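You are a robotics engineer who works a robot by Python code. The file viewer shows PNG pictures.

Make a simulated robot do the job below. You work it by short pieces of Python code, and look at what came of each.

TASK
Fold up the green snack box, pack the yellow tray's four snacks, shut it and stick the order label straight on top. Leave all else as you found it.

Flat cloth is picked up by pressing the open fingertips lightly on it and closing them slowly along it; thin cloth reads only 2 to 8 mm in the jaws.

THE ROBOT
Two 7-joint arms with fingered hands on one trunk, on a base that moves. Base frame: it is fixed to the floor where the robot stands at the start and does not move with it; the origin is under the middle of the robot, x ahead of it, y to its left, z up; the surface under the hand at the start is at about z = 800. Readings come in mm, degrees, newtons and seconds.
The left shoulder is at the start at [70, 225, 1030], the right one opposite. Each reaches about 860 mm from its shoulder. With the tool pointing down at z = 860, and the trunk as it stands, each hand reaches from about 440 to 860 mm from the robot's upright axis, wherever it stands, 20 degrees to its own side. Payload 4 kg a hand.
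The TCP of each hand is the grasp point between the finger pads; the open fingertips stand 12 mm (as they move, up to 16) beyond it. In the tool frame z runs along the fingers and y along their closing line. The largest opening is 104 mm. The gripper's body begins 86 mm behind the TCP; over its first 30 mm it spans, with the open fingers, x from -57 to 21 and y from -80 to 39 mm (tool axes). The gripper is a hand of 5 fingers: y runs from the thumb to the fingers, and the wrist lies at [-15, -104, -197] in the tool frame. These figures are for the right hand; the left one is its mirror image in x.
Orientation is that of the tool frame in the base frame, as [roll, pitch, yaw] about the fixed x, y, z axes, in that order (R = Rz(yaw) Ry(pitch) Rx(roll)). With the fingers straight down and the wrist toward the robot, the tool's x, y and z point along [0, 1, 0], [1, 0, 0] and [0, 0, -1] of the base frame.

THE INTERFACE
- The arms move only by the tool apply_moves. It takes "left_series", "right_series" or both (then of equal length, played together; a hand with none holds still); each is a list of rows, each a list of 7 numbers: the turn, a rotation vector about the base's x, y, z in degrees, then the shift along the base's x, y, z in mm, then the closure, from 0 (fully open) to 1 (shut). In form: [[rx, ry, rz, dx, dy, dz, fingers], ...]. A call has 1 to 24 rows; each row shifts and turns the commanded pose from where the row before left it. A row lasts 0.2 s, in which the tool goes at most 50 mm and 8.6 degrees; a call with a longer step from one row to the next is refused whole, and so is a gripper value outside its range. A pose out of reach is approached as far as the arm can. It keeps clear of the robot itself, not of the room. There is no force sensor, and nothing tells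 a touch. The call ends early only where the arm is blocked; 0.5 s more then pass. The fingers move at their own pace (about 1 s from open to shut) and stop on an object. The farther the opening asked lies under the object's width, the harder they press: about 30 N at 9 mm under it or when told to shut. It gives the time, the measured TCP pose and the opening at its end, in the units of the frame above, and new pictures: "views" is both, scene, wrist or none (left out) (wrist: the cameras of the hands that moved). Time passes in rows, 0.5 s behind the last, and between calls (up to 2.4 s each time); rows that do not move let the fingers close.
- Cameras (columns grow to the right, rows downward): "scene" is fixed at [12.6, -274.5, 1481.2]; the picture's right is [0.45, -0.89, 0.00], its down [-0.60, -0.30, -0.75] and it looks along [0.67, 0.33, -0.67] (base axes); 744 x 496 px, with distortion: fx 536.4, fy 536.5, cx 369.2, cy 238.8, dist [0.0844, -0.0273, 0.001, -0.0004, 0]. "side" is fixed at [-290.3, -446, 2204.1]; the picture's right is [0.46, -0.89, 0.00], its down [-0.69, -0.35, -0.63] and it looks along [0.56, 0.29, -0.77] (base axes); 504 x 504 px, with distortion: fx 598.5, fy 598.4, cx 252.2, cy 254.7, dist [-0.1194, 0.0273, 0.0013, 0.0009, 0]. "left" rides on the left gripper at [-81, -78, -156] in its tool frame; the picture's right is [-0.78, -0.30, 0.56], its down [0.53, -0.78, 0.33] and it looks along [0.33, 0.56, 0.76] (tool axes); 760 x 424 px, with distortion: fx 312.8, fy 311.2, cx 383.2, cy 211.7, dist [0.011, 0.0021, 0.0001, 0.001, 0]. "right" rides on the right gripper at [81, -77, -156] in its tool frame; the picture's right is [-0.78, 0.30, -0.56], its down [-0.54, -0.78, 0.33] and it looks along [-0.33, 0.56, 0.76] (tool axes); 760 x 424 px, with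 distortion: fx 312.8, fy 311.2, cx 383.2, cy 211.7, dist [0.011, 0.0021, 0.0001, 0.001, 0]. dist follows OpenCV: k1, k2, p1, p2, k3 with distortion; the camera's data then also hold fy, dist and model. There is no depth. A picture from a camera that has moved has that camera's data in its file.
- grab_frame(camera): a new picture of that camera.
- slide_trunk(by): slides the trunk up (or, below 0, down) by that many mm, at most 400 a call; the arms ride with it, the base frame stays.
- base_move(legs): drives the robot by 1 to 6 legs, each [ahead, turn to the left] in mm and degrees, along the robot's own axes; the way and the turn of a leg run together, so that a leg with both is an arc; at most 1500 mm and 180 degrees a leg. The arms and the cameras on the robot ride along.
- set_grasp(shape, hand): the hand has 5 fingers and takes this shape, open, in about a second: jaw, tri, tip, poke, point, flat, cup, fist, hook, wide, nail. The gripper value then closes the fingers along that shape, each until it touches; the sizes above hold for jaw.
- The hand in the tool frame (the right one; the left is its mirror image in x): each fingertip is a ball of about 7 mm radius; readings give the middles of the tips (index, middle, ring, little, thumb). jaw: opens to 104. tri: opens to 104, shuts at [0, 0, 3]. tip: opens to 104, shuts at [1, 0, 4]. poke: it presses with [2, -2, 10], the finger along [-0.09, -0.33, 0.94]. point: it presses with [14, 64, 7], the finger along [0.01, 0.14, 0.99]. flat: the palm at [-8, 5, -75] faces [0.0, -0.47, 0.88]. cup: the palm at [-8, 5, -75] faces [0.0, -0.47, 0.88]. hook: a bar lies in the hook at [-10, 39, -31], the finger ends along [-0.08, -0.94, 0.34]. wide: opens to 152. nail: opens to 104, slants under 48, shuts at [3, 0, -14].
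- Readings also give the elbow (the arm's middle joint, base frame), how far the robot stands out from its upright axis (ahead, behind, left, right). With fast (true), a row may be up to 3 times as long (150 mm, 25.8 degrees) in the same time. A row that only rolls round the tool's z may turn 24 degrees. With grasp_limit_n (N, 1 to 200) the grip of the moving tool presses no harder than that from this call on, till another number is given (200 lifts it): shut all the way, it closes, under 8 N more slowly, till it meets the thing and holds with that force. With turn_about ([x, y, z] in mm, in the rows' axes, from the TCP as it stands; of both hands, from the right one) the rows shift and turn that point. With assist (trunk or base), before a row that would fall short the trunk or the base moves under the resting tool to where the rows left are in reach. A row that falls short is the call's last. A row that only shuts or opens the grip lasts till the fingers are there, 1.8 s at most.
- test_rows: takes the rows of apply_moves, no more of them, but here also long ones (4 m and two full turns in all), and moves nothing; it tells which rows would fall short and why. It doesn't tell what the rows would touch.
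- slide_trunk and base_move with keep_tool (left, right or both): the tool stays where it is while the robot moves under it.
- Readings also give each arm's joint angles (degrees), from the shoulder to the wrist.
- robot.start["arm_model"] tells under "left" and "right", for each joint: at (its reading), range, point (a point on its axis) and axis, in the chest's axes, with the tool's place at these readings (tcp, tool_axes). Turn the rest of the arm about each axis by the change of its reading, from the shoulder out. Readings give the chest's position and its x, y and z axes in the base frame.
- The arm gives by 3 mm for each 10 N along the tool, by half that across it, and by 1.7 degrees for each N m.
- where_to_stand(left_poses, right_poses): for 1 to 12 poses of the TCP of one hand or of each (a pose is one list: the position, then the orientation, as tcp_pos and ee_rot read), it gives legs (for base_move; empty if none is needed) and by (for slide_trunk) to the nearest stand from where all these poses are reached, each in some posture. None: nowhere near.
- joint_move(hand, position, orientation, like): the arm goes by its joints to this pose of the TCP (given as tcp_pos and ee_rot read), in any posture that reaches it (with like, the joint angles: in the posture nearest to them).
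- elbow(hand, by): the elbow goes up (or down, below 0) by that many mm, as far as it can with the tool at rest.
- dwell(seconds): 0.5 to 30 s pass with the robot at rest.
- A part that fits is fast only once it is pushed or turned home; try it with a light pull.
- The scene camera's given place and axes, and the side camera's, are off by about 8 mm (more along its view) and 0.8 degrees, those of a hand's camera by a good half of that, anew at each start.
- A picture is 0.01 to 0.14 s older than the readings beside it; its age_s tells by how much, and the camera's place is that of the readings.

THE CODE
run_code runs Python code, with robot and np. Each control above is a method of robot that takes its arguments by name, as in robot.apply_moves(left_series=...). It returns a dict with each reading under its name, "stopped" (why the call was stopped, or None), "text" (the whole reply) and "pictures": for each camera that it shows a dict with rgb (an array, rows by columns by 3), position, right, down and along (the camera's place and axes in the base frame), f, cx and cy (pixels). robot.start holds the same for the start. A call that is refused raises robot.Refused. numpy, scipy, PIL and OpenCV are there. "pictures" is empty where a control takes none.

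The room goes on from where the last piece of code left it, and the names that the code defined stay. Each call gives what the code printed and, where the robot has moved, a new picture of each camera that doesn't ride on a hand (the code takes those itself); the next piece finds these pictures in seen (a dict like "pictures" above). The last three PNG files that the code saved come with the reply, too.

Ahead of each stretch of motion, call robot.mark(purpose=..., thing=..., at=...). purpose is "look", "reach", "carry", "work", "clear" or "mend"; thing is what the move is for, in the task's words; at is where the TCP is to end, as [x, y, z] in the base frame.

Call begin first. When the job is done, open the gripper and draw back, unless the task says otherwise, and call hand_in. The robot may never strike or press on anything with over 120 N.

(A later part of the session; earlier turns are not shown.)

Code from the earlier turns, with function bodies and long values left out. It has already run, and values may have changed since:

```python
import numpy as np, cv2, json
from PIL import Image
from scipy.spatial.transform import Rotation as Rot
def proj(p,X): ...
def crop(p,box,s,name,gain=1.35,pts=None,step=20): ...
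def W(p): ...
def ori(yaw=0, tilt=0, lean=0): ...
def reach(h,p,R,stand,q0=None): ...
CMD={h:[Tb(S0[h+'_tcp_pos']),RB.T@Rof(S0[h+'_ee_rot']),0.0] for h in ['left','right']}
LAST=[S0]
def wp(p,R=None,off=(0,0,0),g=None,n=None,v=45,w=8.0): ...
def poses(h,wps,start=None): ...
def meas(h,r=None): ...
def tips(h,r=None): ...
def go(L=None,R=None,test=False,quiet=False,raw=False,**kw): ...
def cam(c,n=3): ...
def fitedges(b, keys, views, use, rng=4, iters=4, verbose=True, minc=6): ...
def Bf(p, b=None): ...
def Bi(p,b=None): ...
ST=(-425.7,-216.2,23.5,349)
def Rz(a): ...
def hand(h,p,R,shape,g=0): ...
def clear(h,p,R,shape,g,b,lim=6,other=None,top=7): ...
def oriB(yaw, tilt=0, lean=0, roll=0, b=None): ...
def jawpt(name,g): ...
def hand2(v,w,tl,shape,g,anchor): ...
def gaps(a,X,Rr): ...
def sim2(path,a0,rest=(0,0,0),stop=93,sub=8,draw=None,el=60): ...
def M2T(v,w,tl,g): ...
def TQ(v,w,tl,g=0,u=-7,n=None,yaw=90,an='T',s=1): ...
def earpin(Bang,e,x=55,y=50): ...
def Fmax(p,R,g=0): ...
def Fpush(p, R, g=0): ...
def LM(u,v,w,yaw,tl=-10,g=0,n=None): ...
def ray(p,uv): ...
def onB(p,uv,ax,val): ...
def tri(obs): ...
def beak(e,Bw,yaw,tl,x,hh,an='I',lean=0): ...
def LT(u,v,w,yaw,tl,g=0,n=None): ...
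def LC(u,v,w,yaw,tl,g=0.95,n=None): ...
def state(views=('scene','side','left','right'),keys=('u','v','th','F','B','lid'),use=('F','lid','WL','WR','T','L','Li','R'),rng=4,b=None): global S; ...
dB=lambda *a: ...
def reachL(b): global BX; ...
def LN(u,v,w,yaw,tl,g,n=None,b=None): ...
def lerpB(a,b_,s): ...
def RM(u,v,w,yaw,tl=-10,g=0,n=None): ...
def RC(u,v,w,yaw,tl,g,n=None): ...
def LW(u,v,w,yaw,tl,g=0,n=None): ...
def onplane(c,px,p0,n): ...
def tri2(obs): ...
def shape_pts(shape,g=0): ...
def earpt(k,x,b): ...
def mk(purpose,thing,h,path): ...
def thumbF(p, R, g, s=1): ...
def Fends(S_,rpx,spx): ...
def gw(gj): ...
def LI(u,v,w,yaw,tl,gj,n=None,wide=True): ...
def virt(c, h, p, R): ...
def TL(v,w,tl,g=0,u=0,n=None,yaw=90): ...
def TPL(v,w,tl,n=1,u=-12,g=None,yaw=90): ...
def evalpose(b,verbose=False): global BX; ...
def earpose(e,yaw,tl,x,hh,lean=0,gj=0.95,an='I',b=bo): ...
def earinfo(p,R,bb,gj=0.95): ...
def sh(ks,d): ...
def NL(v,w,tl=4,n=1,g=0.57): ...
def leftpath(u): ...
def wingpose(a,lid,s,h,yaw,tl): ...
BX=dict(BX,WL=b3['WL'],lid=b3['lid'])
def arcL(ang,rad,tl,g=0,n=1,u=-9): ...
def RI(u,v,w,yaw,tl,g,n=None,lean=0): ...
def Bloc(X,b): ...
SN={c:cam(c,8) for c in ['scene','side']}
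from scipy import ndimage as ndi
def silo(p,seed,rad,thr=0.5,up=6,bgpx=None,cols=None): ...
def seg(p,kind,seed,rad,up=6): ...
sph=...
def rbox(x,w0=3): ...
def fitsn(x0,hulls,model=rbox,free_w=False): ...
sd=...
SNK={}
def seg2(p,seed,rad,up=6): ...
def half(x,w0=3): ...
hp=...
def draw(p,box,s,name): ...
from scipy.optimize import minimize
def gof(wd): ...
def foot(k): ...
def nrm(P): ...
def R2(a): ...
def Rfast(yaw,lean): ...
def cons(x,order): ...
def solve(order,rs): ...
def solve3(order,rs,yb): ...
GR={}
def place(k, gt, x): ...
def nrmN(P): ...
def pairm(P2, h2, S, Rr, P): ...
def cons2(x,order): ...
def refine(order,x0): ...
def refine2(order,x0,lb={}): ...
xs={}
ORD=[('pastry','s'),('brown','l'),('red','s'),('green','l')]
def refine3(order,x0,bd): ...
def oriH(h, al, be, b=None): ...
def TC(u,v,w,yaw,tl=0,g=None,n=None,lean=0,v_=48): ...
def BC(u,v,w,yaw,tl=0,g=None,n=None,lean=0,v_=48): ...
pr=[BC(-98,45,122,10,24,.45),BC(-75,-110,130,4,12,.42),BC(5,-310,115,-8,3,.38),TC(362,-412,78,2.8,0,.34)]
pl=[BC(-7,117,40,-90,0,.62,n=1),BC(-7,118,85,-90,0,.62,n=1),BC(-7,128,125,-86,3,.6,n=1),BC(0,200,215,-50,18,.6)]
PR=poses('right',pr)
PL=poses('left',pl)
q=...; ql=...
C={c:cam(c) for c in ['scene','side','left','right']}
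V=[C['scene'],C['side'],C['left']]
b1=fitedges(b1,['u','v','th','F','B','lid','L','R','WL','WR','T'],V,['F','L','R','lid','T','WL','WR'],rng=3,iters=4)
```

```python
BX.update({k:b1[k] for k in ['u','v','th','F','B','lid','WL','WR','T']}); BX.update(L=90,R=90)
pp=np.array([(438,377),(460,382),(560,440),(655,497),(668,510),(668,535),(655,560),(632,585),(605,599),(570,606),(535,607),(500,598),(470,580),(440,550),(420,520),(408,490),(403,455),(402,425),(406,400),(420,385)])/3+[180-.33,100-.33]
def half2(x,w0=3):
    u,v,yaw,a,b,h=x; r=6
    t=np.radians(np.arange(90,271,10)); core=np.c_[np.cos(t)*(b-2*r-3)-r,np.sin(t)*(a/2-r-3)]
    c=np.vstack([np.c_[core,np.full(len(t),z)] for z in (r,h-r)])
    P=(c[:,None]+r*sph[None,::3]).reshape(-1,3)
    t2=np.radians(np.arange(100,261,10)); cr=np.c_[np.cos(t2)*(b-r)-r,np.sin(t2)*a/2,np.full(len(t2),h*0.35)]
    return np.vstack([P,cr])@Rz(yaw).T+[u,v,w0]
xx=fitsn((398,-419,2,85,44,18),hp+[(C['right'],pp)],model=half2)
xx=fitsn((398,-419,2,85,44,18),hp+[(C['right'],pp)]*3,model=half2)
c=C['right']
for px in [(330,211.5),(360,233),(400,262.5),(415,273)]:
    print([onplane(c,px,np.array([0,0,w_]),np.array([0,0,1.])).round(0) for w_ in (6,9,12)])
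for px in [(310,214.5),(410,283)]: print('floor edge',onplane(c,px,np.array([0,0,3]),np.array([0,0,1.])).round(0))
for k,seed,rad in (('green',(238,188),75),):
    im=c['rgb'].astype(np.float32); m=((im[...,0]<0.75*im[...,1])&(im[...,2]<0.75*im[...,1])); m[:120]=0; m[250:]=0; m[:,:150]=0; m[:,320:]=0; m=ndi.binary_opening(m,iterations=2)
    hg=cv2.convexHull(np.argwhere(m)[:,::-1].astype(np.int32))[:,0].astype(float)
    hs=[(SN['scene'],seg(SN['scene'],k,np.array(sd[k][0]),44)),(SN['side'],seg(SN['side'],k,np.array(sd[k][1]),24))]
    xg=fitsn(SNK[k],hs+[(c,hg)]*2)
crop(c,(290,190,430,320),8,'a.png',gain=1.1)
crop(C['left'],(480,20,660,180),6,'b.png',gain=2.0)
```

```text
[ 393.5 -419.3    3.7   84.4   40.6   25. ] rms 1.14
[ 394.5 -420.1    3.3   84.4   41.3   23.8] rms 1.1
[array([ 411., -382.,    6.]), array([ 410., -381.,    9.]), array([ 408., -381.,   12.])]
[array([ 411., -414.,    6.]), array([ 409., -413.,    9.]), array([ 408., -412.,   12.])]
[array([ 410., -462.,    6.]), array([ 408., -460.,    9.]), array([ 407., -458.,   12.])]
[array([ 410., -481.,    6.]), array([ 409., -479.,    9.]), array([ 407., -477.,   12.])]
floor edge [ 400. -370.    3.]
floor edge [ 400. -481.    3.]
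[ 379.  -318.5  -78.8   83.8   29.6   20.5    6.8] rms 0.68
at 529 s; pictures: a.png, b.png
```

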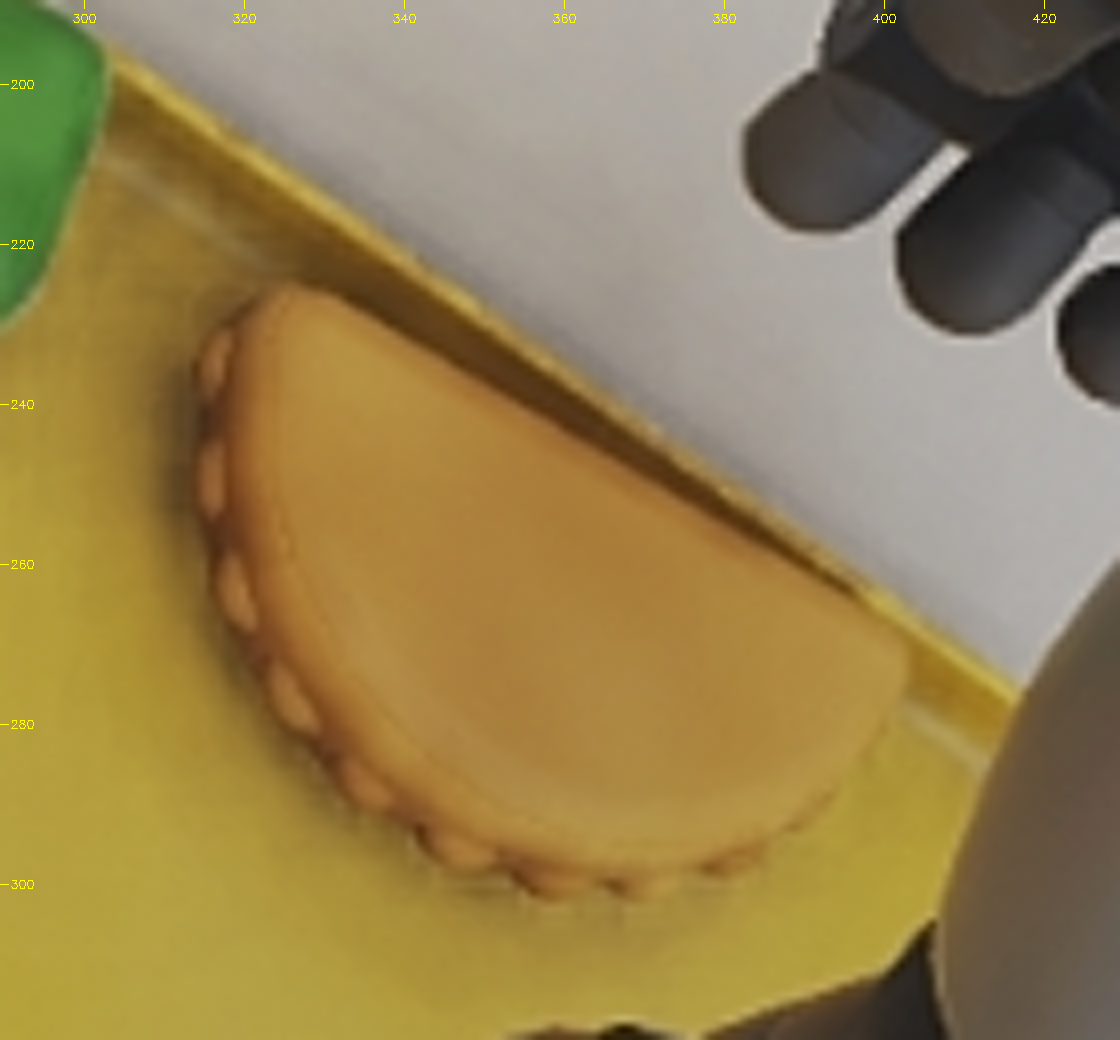

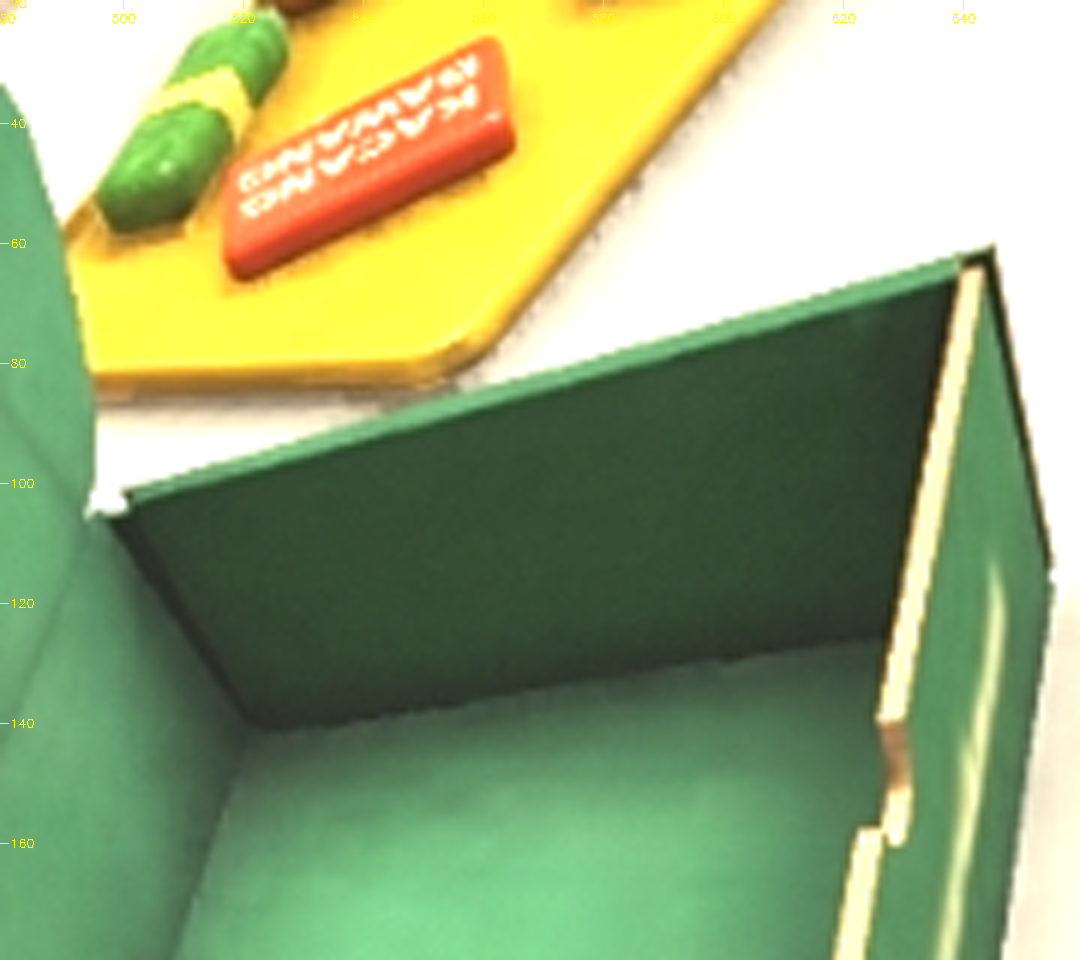

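```python
oR=np.array([2,0.5,1.5])
pr=sh([TC(370,-419,48,3.3,0,.42,n=1),TC(372,-419.4,24.5,3.3,0,.44,n=2),TC(369,-419.6,20,3.3,0,.52,n=1),TC(366,-419.8,17,3.3,0,.6,n=1),TC(366,-419.8,17,3.3,0,.78,n=1),TC(366,-419.8,17,3.3,0,.78,n=1)],oR)
mk('reach','snack: half-moon pastry','right',pr)
r=go(R=pr,grasp_limit_n=8)
C={c:cam(c) for c in ['right']}
crop(C['right'],(240,130,540,380),4,'a.png',gain=1.2,pts=proj(C['right'],W(tips('right'))))
```

```text
t530.9 right tcp [ 369.9 -419.1   22.7] err [1.9 0.2 4.2] rot [ 0.3 -0.8  0.3] w 40.9 q [50, 55, -48, 68, 50, -55, 30] elb [ -20. -567.  230.] chest 1149.4
    tips [[397.6, -411.5, 18.5], [399.3, -428.5, 20.3], [345.0, -421.3, 19.3]] tool [[5.8, 28.0, 4.6], [-11.3, 28.7, 2.7], [-0.7, -25.1, 3.0]]
at 531 s; pictures: scene, side, a.png
```

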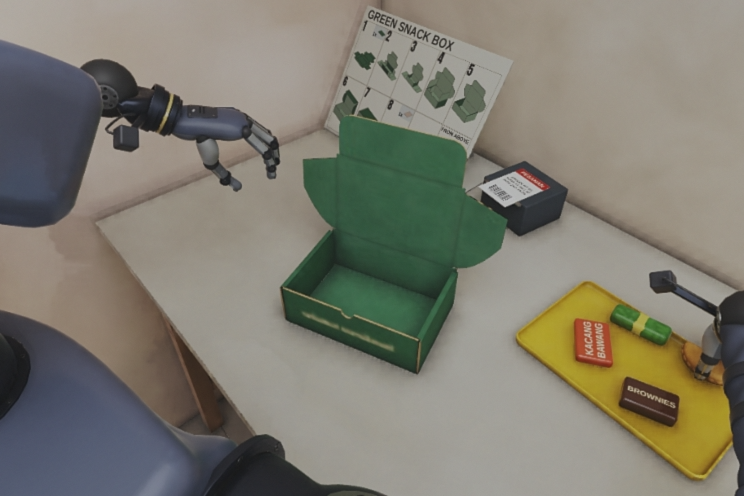

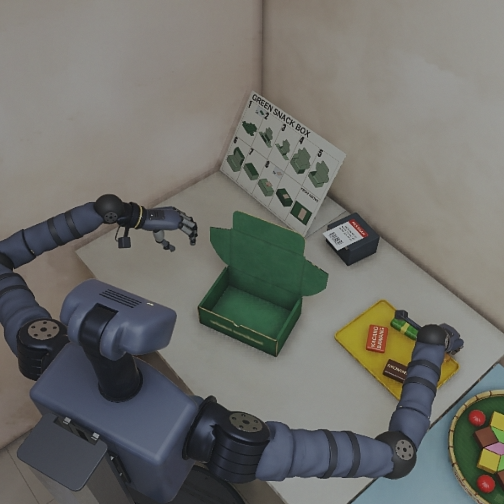

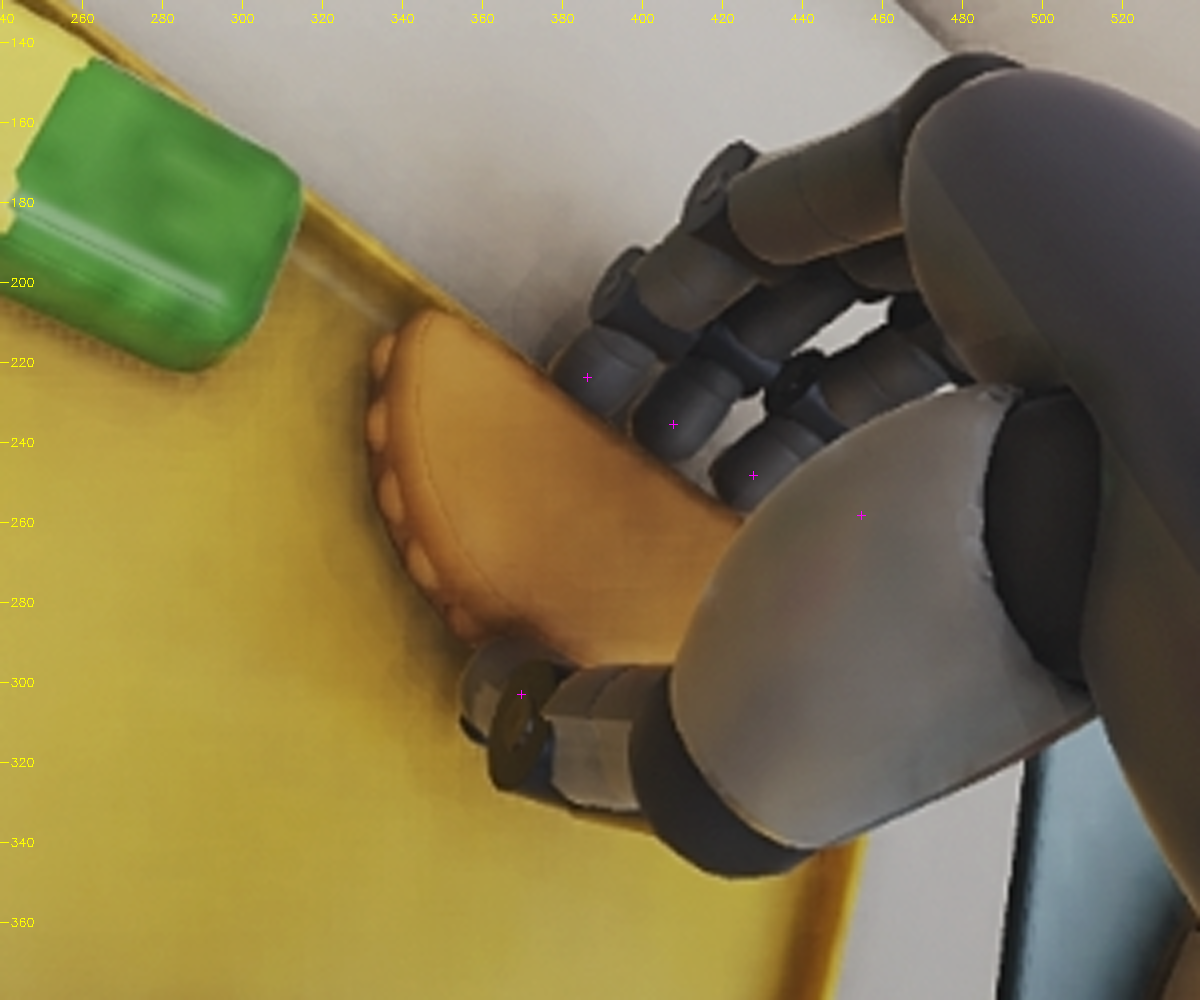

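```python
pr=[wp(CMD['right'][0]+[1,0,8],n=1),wp(CMD['right'][0]+[0,0,22],n=1),wp(CMD['right'][0]+[-8,8,60],n=1)]
mk('carry','snack: half-moon pastry','right',pr)
r=go(R=pr)
C={c:cam(c) for c in ['right','scene','side']}
crop(C['right'],(240,130,540,380),4,'a.png',gain=1.2,pts=proj(C['right'],W(tips('right'))))
crop(C['scene'],(600,260,744,420),6,'b.png',gain=1.4,pts=proj(C['scene'],W(tips('right'))))
```

```text
t532.1 right tcp [ 359.7 -412.3   76.9] err [-0.3 -1.  -1.6] rot [0.3 0.  0.2] w 40.0 q [54, 58, -47, 74, 51, -63, 32] elb [ -16. -578.  252.] chest 1149.8
    tips [[385.8, -405.0, 72.6], [388.4, -421.6, 73.1], [334.7, -414.7, 75.6]] tool [[5.7, 26.5, 4.3], [-11.1, 28.1, 3.7], [-0.9, -25.1, 1.3]]
at 532 s; pictures: scene, side, a.png, b.png
```

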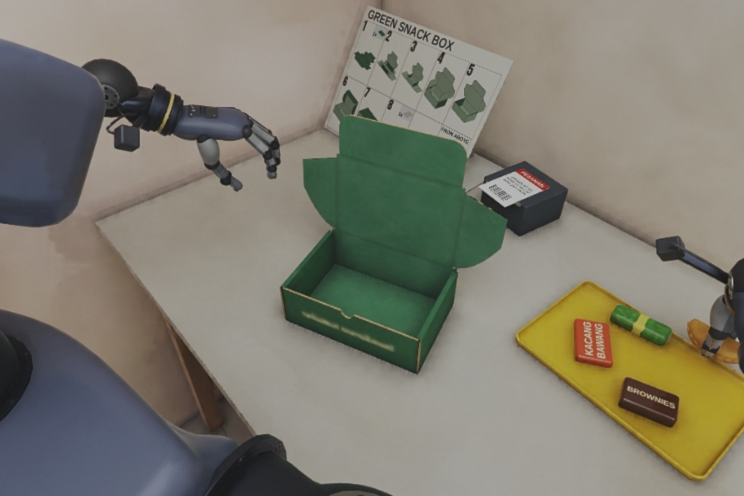

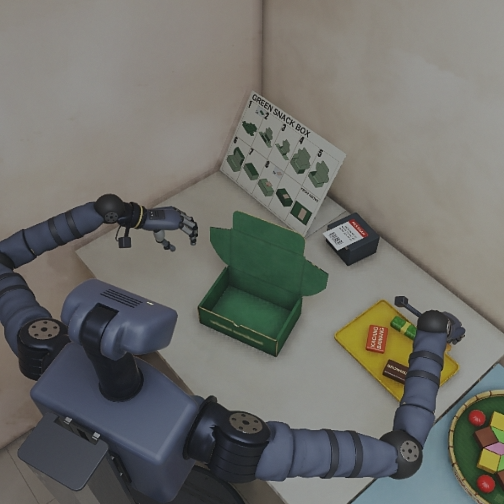

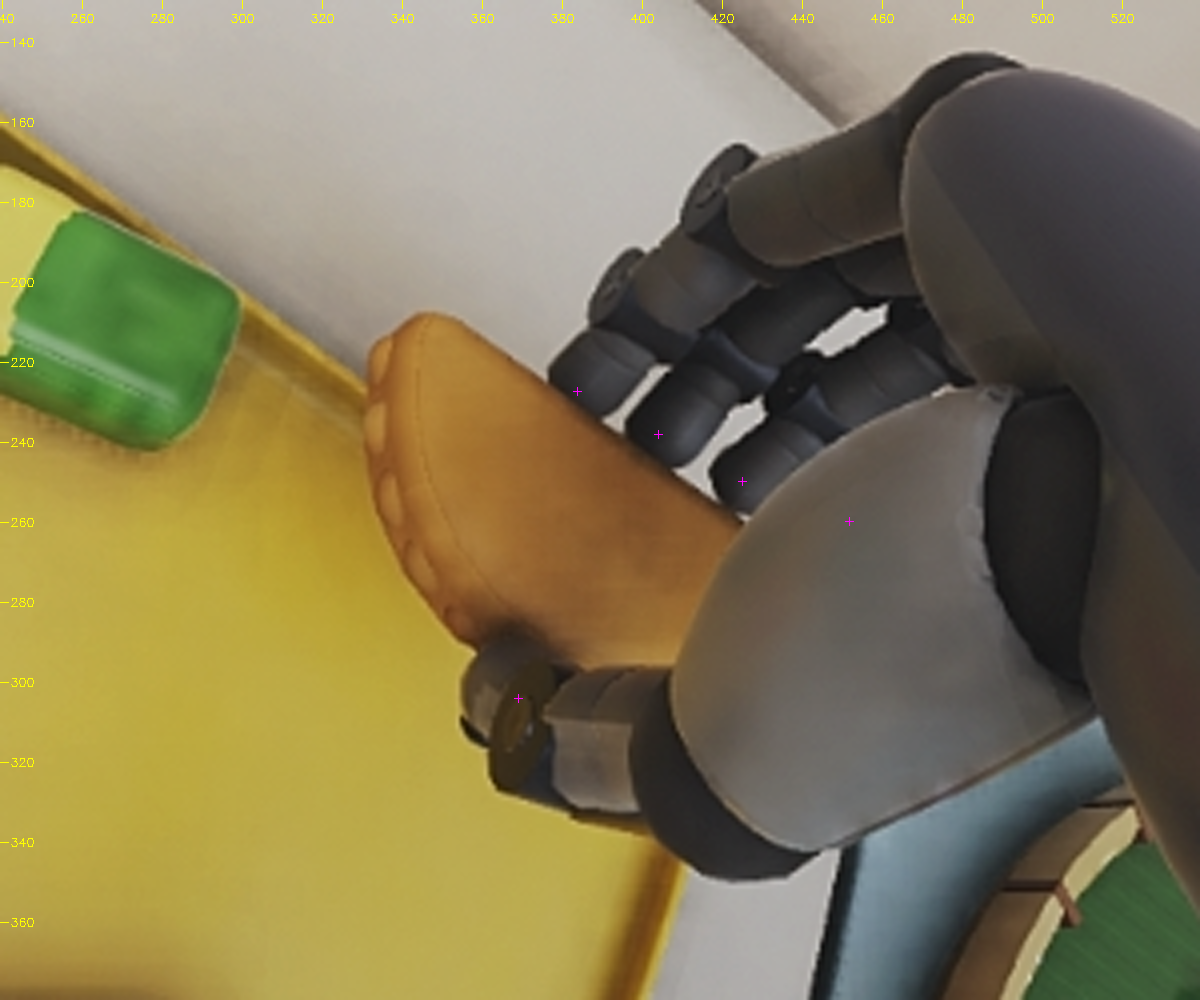

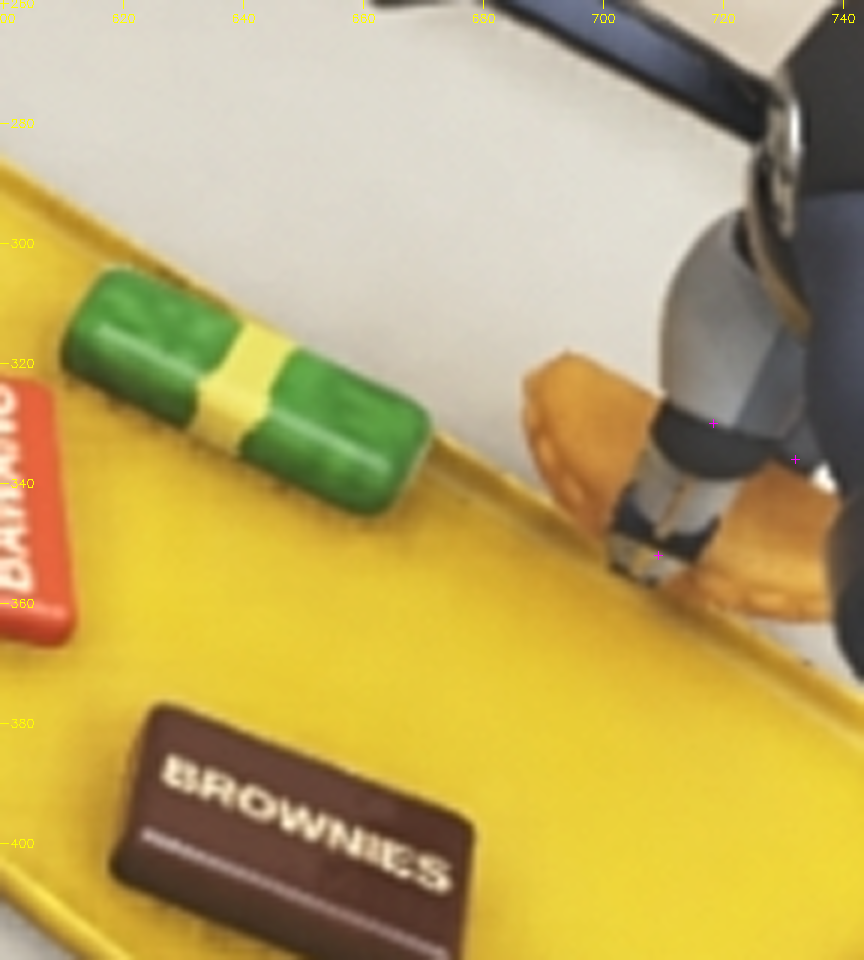

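```python
DIM={'red':(77,51,15),'brown':(69,44,21),'green':(84,31,21),'pastry':(84,42,20)}
def foot(k):
    a,b,h=DIM[k]
    if k=='pastry': t=np.radians(np.arange(90,271,22.5)); return np.c_[21+43*np.cos(t),42*np.sin(t)]
    c=5 if k=='green' else 2
    return np.array([(b/2,a/2-c),(b/2-c,a/2),(-b/2+c,a/2),(-b/2,a/2-c),(-b/2,-a/2+c),(-b/2+c,-a/2),(b/2-c,-a/2),(b/2,-a/2+c)])
FT={k:foot(k) for k in DIM}
for k,(a,b,h) in DIM.items():
    for gt in ('s','l'):
        if gt=='l' and k in('pastry',): continue
        wd=b if gt=='s' else a
        N,Cc,Rr=shape_pts('jaw',gof(wd+7)); keep=[]
        for i in np.argsort(-Cc[:,2]):
            if N[i]=='camera' or Cc[i,2]<-112: continue
            if all(np.linalg.norm(Cc[i]-Cc[j])>0.6*Rr[i] for j in keep): keep.append(i)
        GR[k,gt]=(Cc[keep],Rr[keep],FT[k] if gt=='s' else FT[k]@R2(90).T)
for ya,yg in (((0,6),(88,96)),((0,15),(88,104))):
    bd=[(-50,55),(-85,85),ya,(-0.1,0.1),(-0.1,0.1), (-50,55),(-85,85),(86,94),(-12,5),(-3,3), (-50,55),(-85,85),(86,94),(-16,-10),(-8,8), (-50,55),(-85,85),yg,(-25,-22),(-3,3)]
    xs[ya[1]]=refine3(ORD,np.array([-13,46,ya[1],0,0,-33,-47,90,-9,3,33,-50,90,-13,8,42,38,yg[1],-25,3.]),bd)
    print(cons2(xs[ya[1]],ORD).round(0))
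pr=[TC(290,-350,112,6,0,None),BC(0,-215,132,-4,0),BC(-8,-60,134,4,0),BC(-10,22,122,8,0),BC(-11,42,92,8,0,n=1),BC(-12,46,55,8,0,n=1),BC(-13,47,30,8,0,n=1)]
q=LAST[0]['right_joint angles']; LHw=hand('left',CMD['left'][0],CMD['left'][1],'jaw',CMD['left'][2])
for p,R,g in poses('right',pr):
    q,ep,er,_=reach('right',p,R,ST,q); print(Bi(p).round(0),np.round(q).astype(int),clear('right',p,R,'jaw',0.61,BX,lim=25,other=LHw,top=3))
```

```text
3.8 [[-13.0, 46.0, 6.0, 0.0, 0.0], [-34.0, -47.0, 90.0, -9.0, 3.0], [32.0, -54.0, 86.0, -16.0, 8.0], [46.0, 35.0, 96.0, -25.0, -1.0]]
[  8.  27.  38. 104.  25.  65.   6. 102.   4.  72.  87.   5.   4.  89.
 108.  15.  23.   4.  49.  12.  96.   4.  52.   5. 122.  14.  33.   8.
   4.  17.  59.   4.   4.  81.  86.  12.  19.  88.  21.  12.  47.  40.
  20.   4.]
4.6 [[-13.0, 45.0, 15.0, 0.0, 0.0], [-33.0, -47.0, 90.0, -9.0, 3.0], [33.0, -52.0, 87.0, -16.0, 8.0], [48.0, 36.0, 104.0, -25.0, -3.0]]
[  9.  28.  34. 106.  25.  59.   5. 105.   5.  71.  86.   5.   5.  88.
 108.  15.  25.   5.  51.  12.  95.   5.  53.   5. 121.  17.  34.   6.
   5.  17.  63.   6.   5.  82.  84.   5.  17.  88.  20.  15.  55.  48.
  20.   5.]
[  98. -453.   90.] [ 53  59 -47  82  50 -67  37] 
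[  85. -425.  101.] [ 53  61 -47  89  49 -70  41] 
[  71. -397.  112.] [ 53  61 -47  95  48 -74  45] 
[  57. -361.  116.] [ 53  61 -47 101  47 -76  48] 
[  43. -324.  120.] [ 53  59 -48 107  47 -79  50] 
[  28. -288.  124.] [ 53  57 -49 111  46 -83  53] 
[  14. -251.  128.] [ 54  55 -50 116  45 -86  55] 
[   0. -215.  132.] [ 55  51 -51 119  43 -90  58] 
[  -2. -176.  132.] [ 57  45 -53 119  41 -93  59] 
[  -4. -138.  133.] [ 59  40 -56 118  40 -95  61] 
[ -6. -99. 134.] [ 60  34 -58 117  38 -97  62] 
[ -8. -60. 134.] [ 61  28 -60 115  36 -99  63] 
[ -9. -19. 128.] [ 62  22 -63 111  34 -99  63] 
[-10.  22. 122.] [ 63  16 -65 107  33 -98  64] 
[-11.  42.  92.] [ 61  14 -68 104  29 -95  65] 
[-12.  46.  55.] [ 58  14 -71 102  26 -91  66] thumb/F:15 thumbtip/F:17 thenar/F:18
[-13.  47.  30.] [ 56  14 -73 100  23 -89  67] thenar/F:8 thumb/F:10 middletip/base:16
at 532 s; pictures: none, as the robot has not moved
```

```python
pr=[TC(290,-350,112,6,0,None),BC(0,-215,132,-4,0),BC(-8,-60,134,6,0),BC(-10,22,122,11,0),BC(-10,42,92,12,0,n=1),BC(-11,46,55,12,0,n=1),BC(-12,47.5,32,12,0,n=1),BC(-12,47.5,22.5,12,0,n=1)]
mk('carry','snack: half-moon pastry','right',pr)
r=go(R=pr)
print(Bi(meas('right',r)[0]).round(1))
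C={c:cam(c) for c in ['right','scene','side','left']}
crop(C['right'],(120,60,620,420),3,'a.png',gain=1.4)
crop(C['left'],(440,60,680,320),4,'b.png',gain=1.5)
```

```text
t536.1 right tcp [41.9 26.5 23.5] err [ 0.7 -1.6  1. ] rot [-0.1  0.   0. ] w 39.9 q [56, 16, -73, 101, 25, -85, 64] elb [   5. -349.  170.] chest 1148.7
    tips [[60.5, 46.3, 19.1], [71.4, 33.4, 19.8], [21.8, 11.4, 22.2]] tool [[5.7, 26.5, 4.3], [-11.1, 28.1, 3.7], [-0.9, -25.1, 1.3]]
[-12.   45.8  23.5]
at 536 s; pictures: scene, side, a.png, b.png
```

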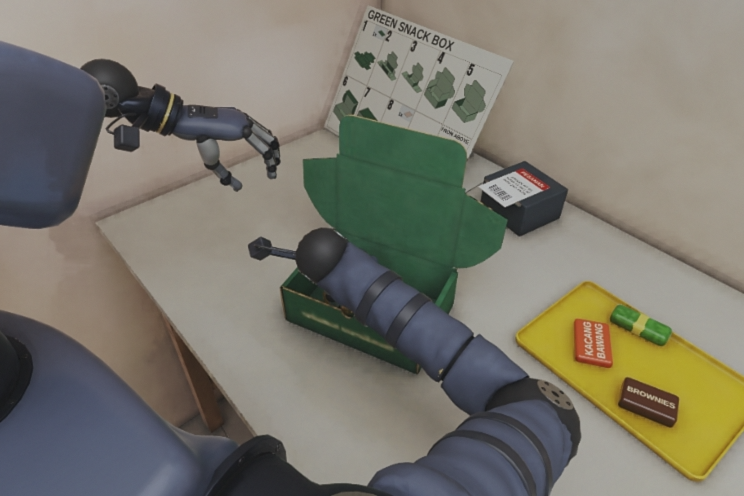

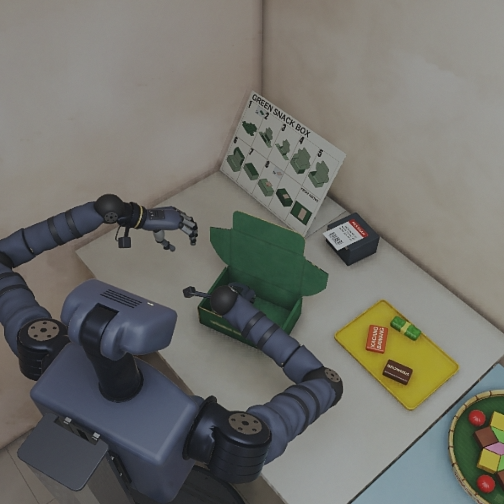

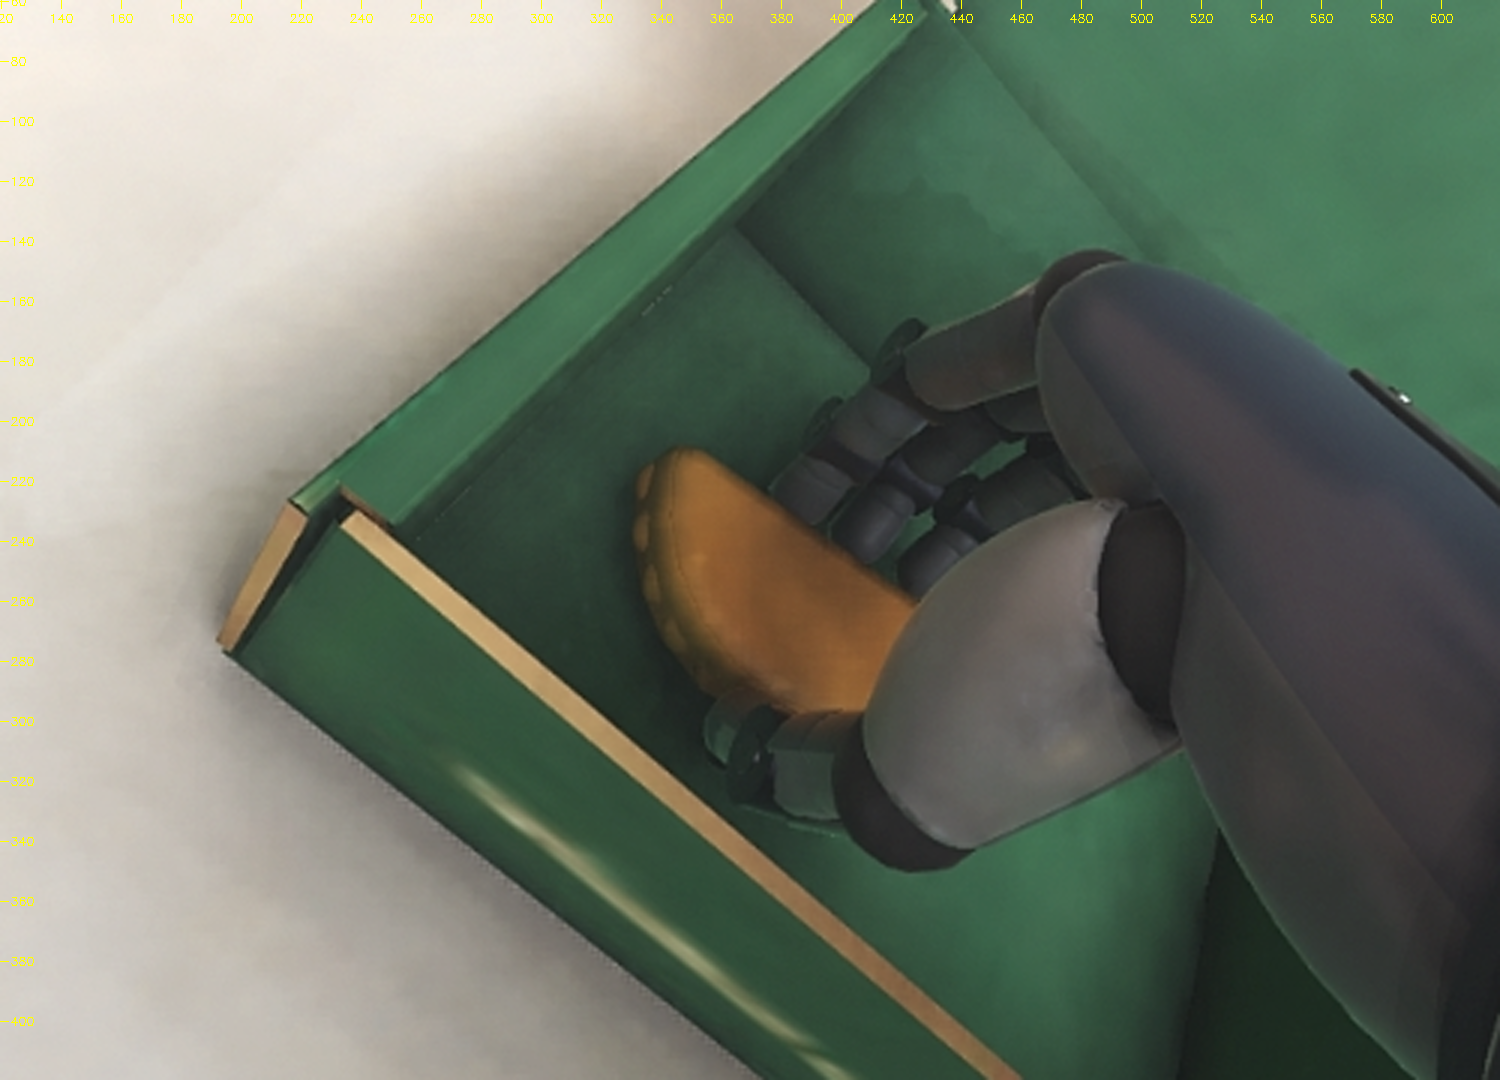

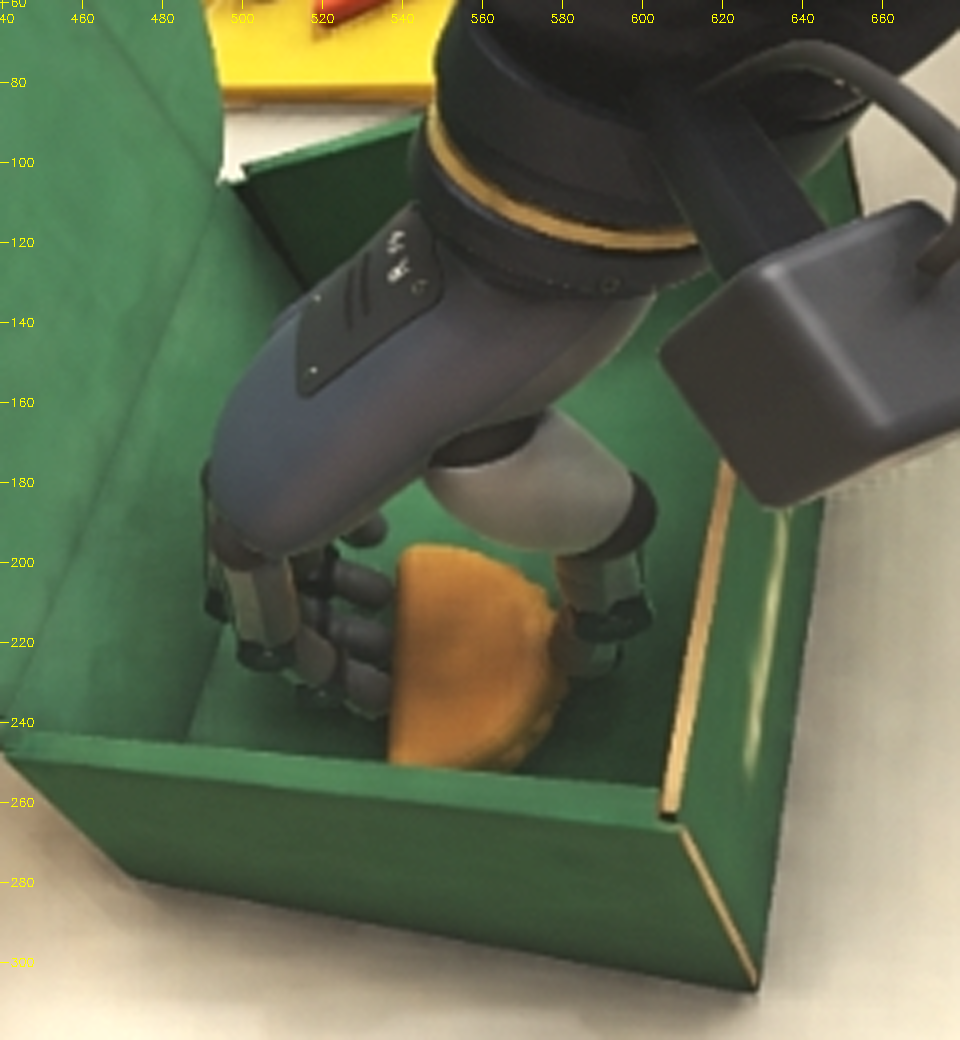

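```python
SN={c:cam(c,6) for c in ['scene','side']}
def remeasure(ks):
    for k in ks:
        x0=SNK[k]; c0=[proj(SN[c],W(np.array([x0[0]-4,x0[1],12]))) for c in('scene','side')]
        if k=='red': hs=[(SN['scene'],seg2(SN['scene'],np.round(c0[0]),32)),(SN['side'],seg2(SN['side'],np.round(c0[1]),18))]
        else: hs=[(SN['scene'],seg(SN['scene'],k,np.round(c0[0]),44)),(SN['side'],seg(SN['side'],k,np.round(c0[1]),24))]
        print(k,end=' '); SNK[k]=fitsn(x0,hs)
remeasure(['brown','red','green'])
def grip(c,yaw,lean,off,wlow=4.5,w0=3,g=0.3):
    # TCP pose that puts the snack's middle at tool x=-2-off, with the lowest fingertip wlow above its floor
    R=ori(yaw,0,lean); N,Cc,Rr=shape_pts('jaw',g); P0=(Cc-[-2,0,3.5])@R.T
    w=w0+wlow-(P0[:,2]-Rr).min(); xh=Rz(yaw)@np.array([0,1,0.])
    return np.array([c[0],c[1],w])+off*xh-R@np.array([-2,0,3.5]),R
yb_=SNK['brown'][2]+180; pb_,Rb_=grip(SNK['brown'][:2]+[0,-1.5],yb_,-9,2,wlow=3.5,g=0.33); print(pb_,yb_)
p0=CMD['right'][0]
pr=[wp(p0+[0,0,-0.5],g=.52,n=1),wp(p0+dB(1,0,18),g=.52,n=1),wp(p0+dB(3,-3,62),g=.52,n=1),BC(-9,25,116,18,0,.5,n=1),BC(-12,-70,128,40,0,.4,lean=-3),BC(-8,-230,122,68,0,.25,lean=-7),wp(pb_+[-4,14,62],Rb_,g=.12,v=48,w=8.4)]
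q=LAST[0]['right_joint angles']
for p,R,g in poses('right',pr):
    q,ep,er,_=reach('right',p,R,ST,q); print(Bi(p).round(0),np.round(q).astype(int),round(ep),clear('right',p,R,'jaw',g,BX,lim=20,top=3))
r_=go(R=pr,test=True)
```

```text
brown [ 251.9 -394.1  -68.4   69.    44.    21.4    4.3] rms 0.21
red [ 287.6 -288.1   34.8   78.5   51.1   15.1    4.5] rms 0.2
green [ 373.  -317.1  -80.6   84.6   35.1   21.4    9. ] rms 0.18
[ 247.72855907 -397.24467863   17.92760896] 111.55075457747563
[-12.  48.  22.] [ 55  15 -73 100  24 -85  64] 0 middletip/base:8 thumbtip/base:9 indextip/base:9
[-11.  48.  40.] [ 57  15 -72 101  26 -87  63] 0 thenar/F:11 thumb/F:13 thumbtip/F:16
[-9. 44. 84.] [ 61  15 -69 103  30 -91  62] 0 
[ -9.  25. 116.] [ 63  19 -66 107  37 -90  56] 0 
[-10.  -7. 120.] [ 63  25 -64 110  42 -86  47] 0 
[-11. -38. 124.] [ 63  32 -63 112  48 -81  37] 0 
[-12. -70. 128.] [ 63  38 -61 114  55 -76  26] 0 
[ -11. -110.  126.] [ 61  45 -59 113  63 -71  13] 0 
[ -10. -150.  125.] [ 60  52 -57 112  72 -67  -1] 0 
[  -9. -190.  124.] [ 59  57 -56 109  81 -65 -17] 0 
[  -8. -230.  122.] [ 58  61 -54 105  91 -65 -33] 0 
[  -2. -275.  111.] [ 56  63 -53  98  98 -67 -49] 0 
[   4. -320.  101.] [ 55  65 -52  90 104 -71 -64] 0 
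[  10. -365.   90.] [ 55  64 -51  80 108 -76 -78] 0 
[  16. -410.   80.] [ 57  62 -51  69 110 -83 -91] 0 
15 rows; every row is in reach
right fingertips at the last pose, as now bent (base frame): [[543.0, -395.0, 876.0], [560.0, -394.0, 879.0], [576.0, -396.0, 885.0], [588.0, -399.0, 899.0], [547.0, -447.0, 879.0]]
at 536 s; pictures: scene, side
```

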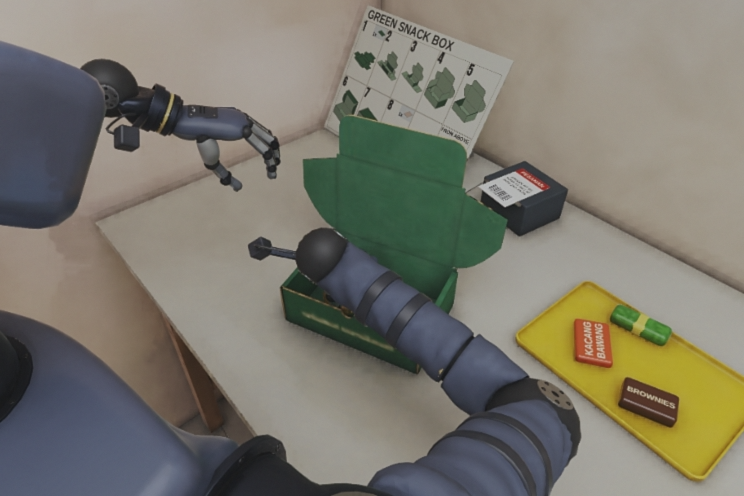

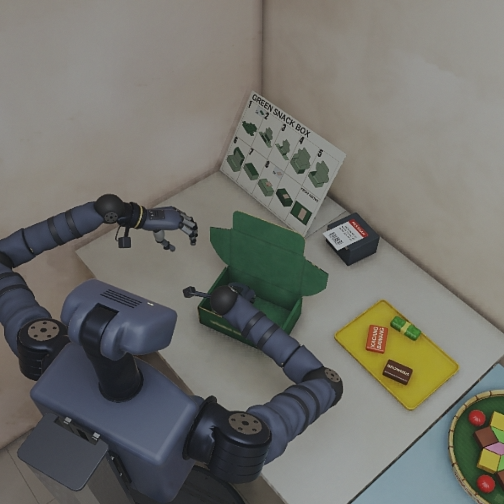

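```python
pr[0]=wp(p0,g=.52,n=1)
mk('clear','snack: half-moon pastry','right',pr[:4]); r=go(R=pr[:1],quiet=True)
mk('reach','snack: brownie','right',pr[1:]); r=go(R=pr[1:])
C={c:cam(c) for c in ['right','scene','side','left']}
c=C['right']; im=c['rgb'].astype(np.float32)
def drawk(p,box,s,name,ks,gain=1.2):
    im=crop(p,box,s,None,gain=gain)
    for k in ks:
        P=proj(p,W(rbox(SNK[k]))); h=cv2.convexHull(P.astype(np.float32))[:,0]
        cv2.polylines(im,[np.round(((h-box[:2]+.5)*s-.5)*8).astype(np.int32)],True,(0,0,255),1,cv2.LINE_AA,3)
    Image.fromarray(im).save(name)
drawk(c,(160,20,560,380),3,'a.png',['brown','red','green'])
crop(C['scene'],(260,210,480,390),5,'b.png',gain=1.6)
```

```text
t540.6 right tcp [ 243.3 -383.    79. ] err [-0.4  0.2 -0.9] rot [0.1 0.3 0.2] w 89.7 q [55, 61, -48, 68, 109, -85, -92] elb [ -20. -590.  266.] chest 1151.0
    tips [[219.1, -335.3, 74.6], [235.0, -329.6, 76.3], [264.4, -433.3, 76.0]] tool [[5.5, 53.3, 3.8], [-11.4, 52.7, 4.7], [-0.5, -54.5, 2.9]]
at 541 s; pictures: scene, side, a.png, b.png
```

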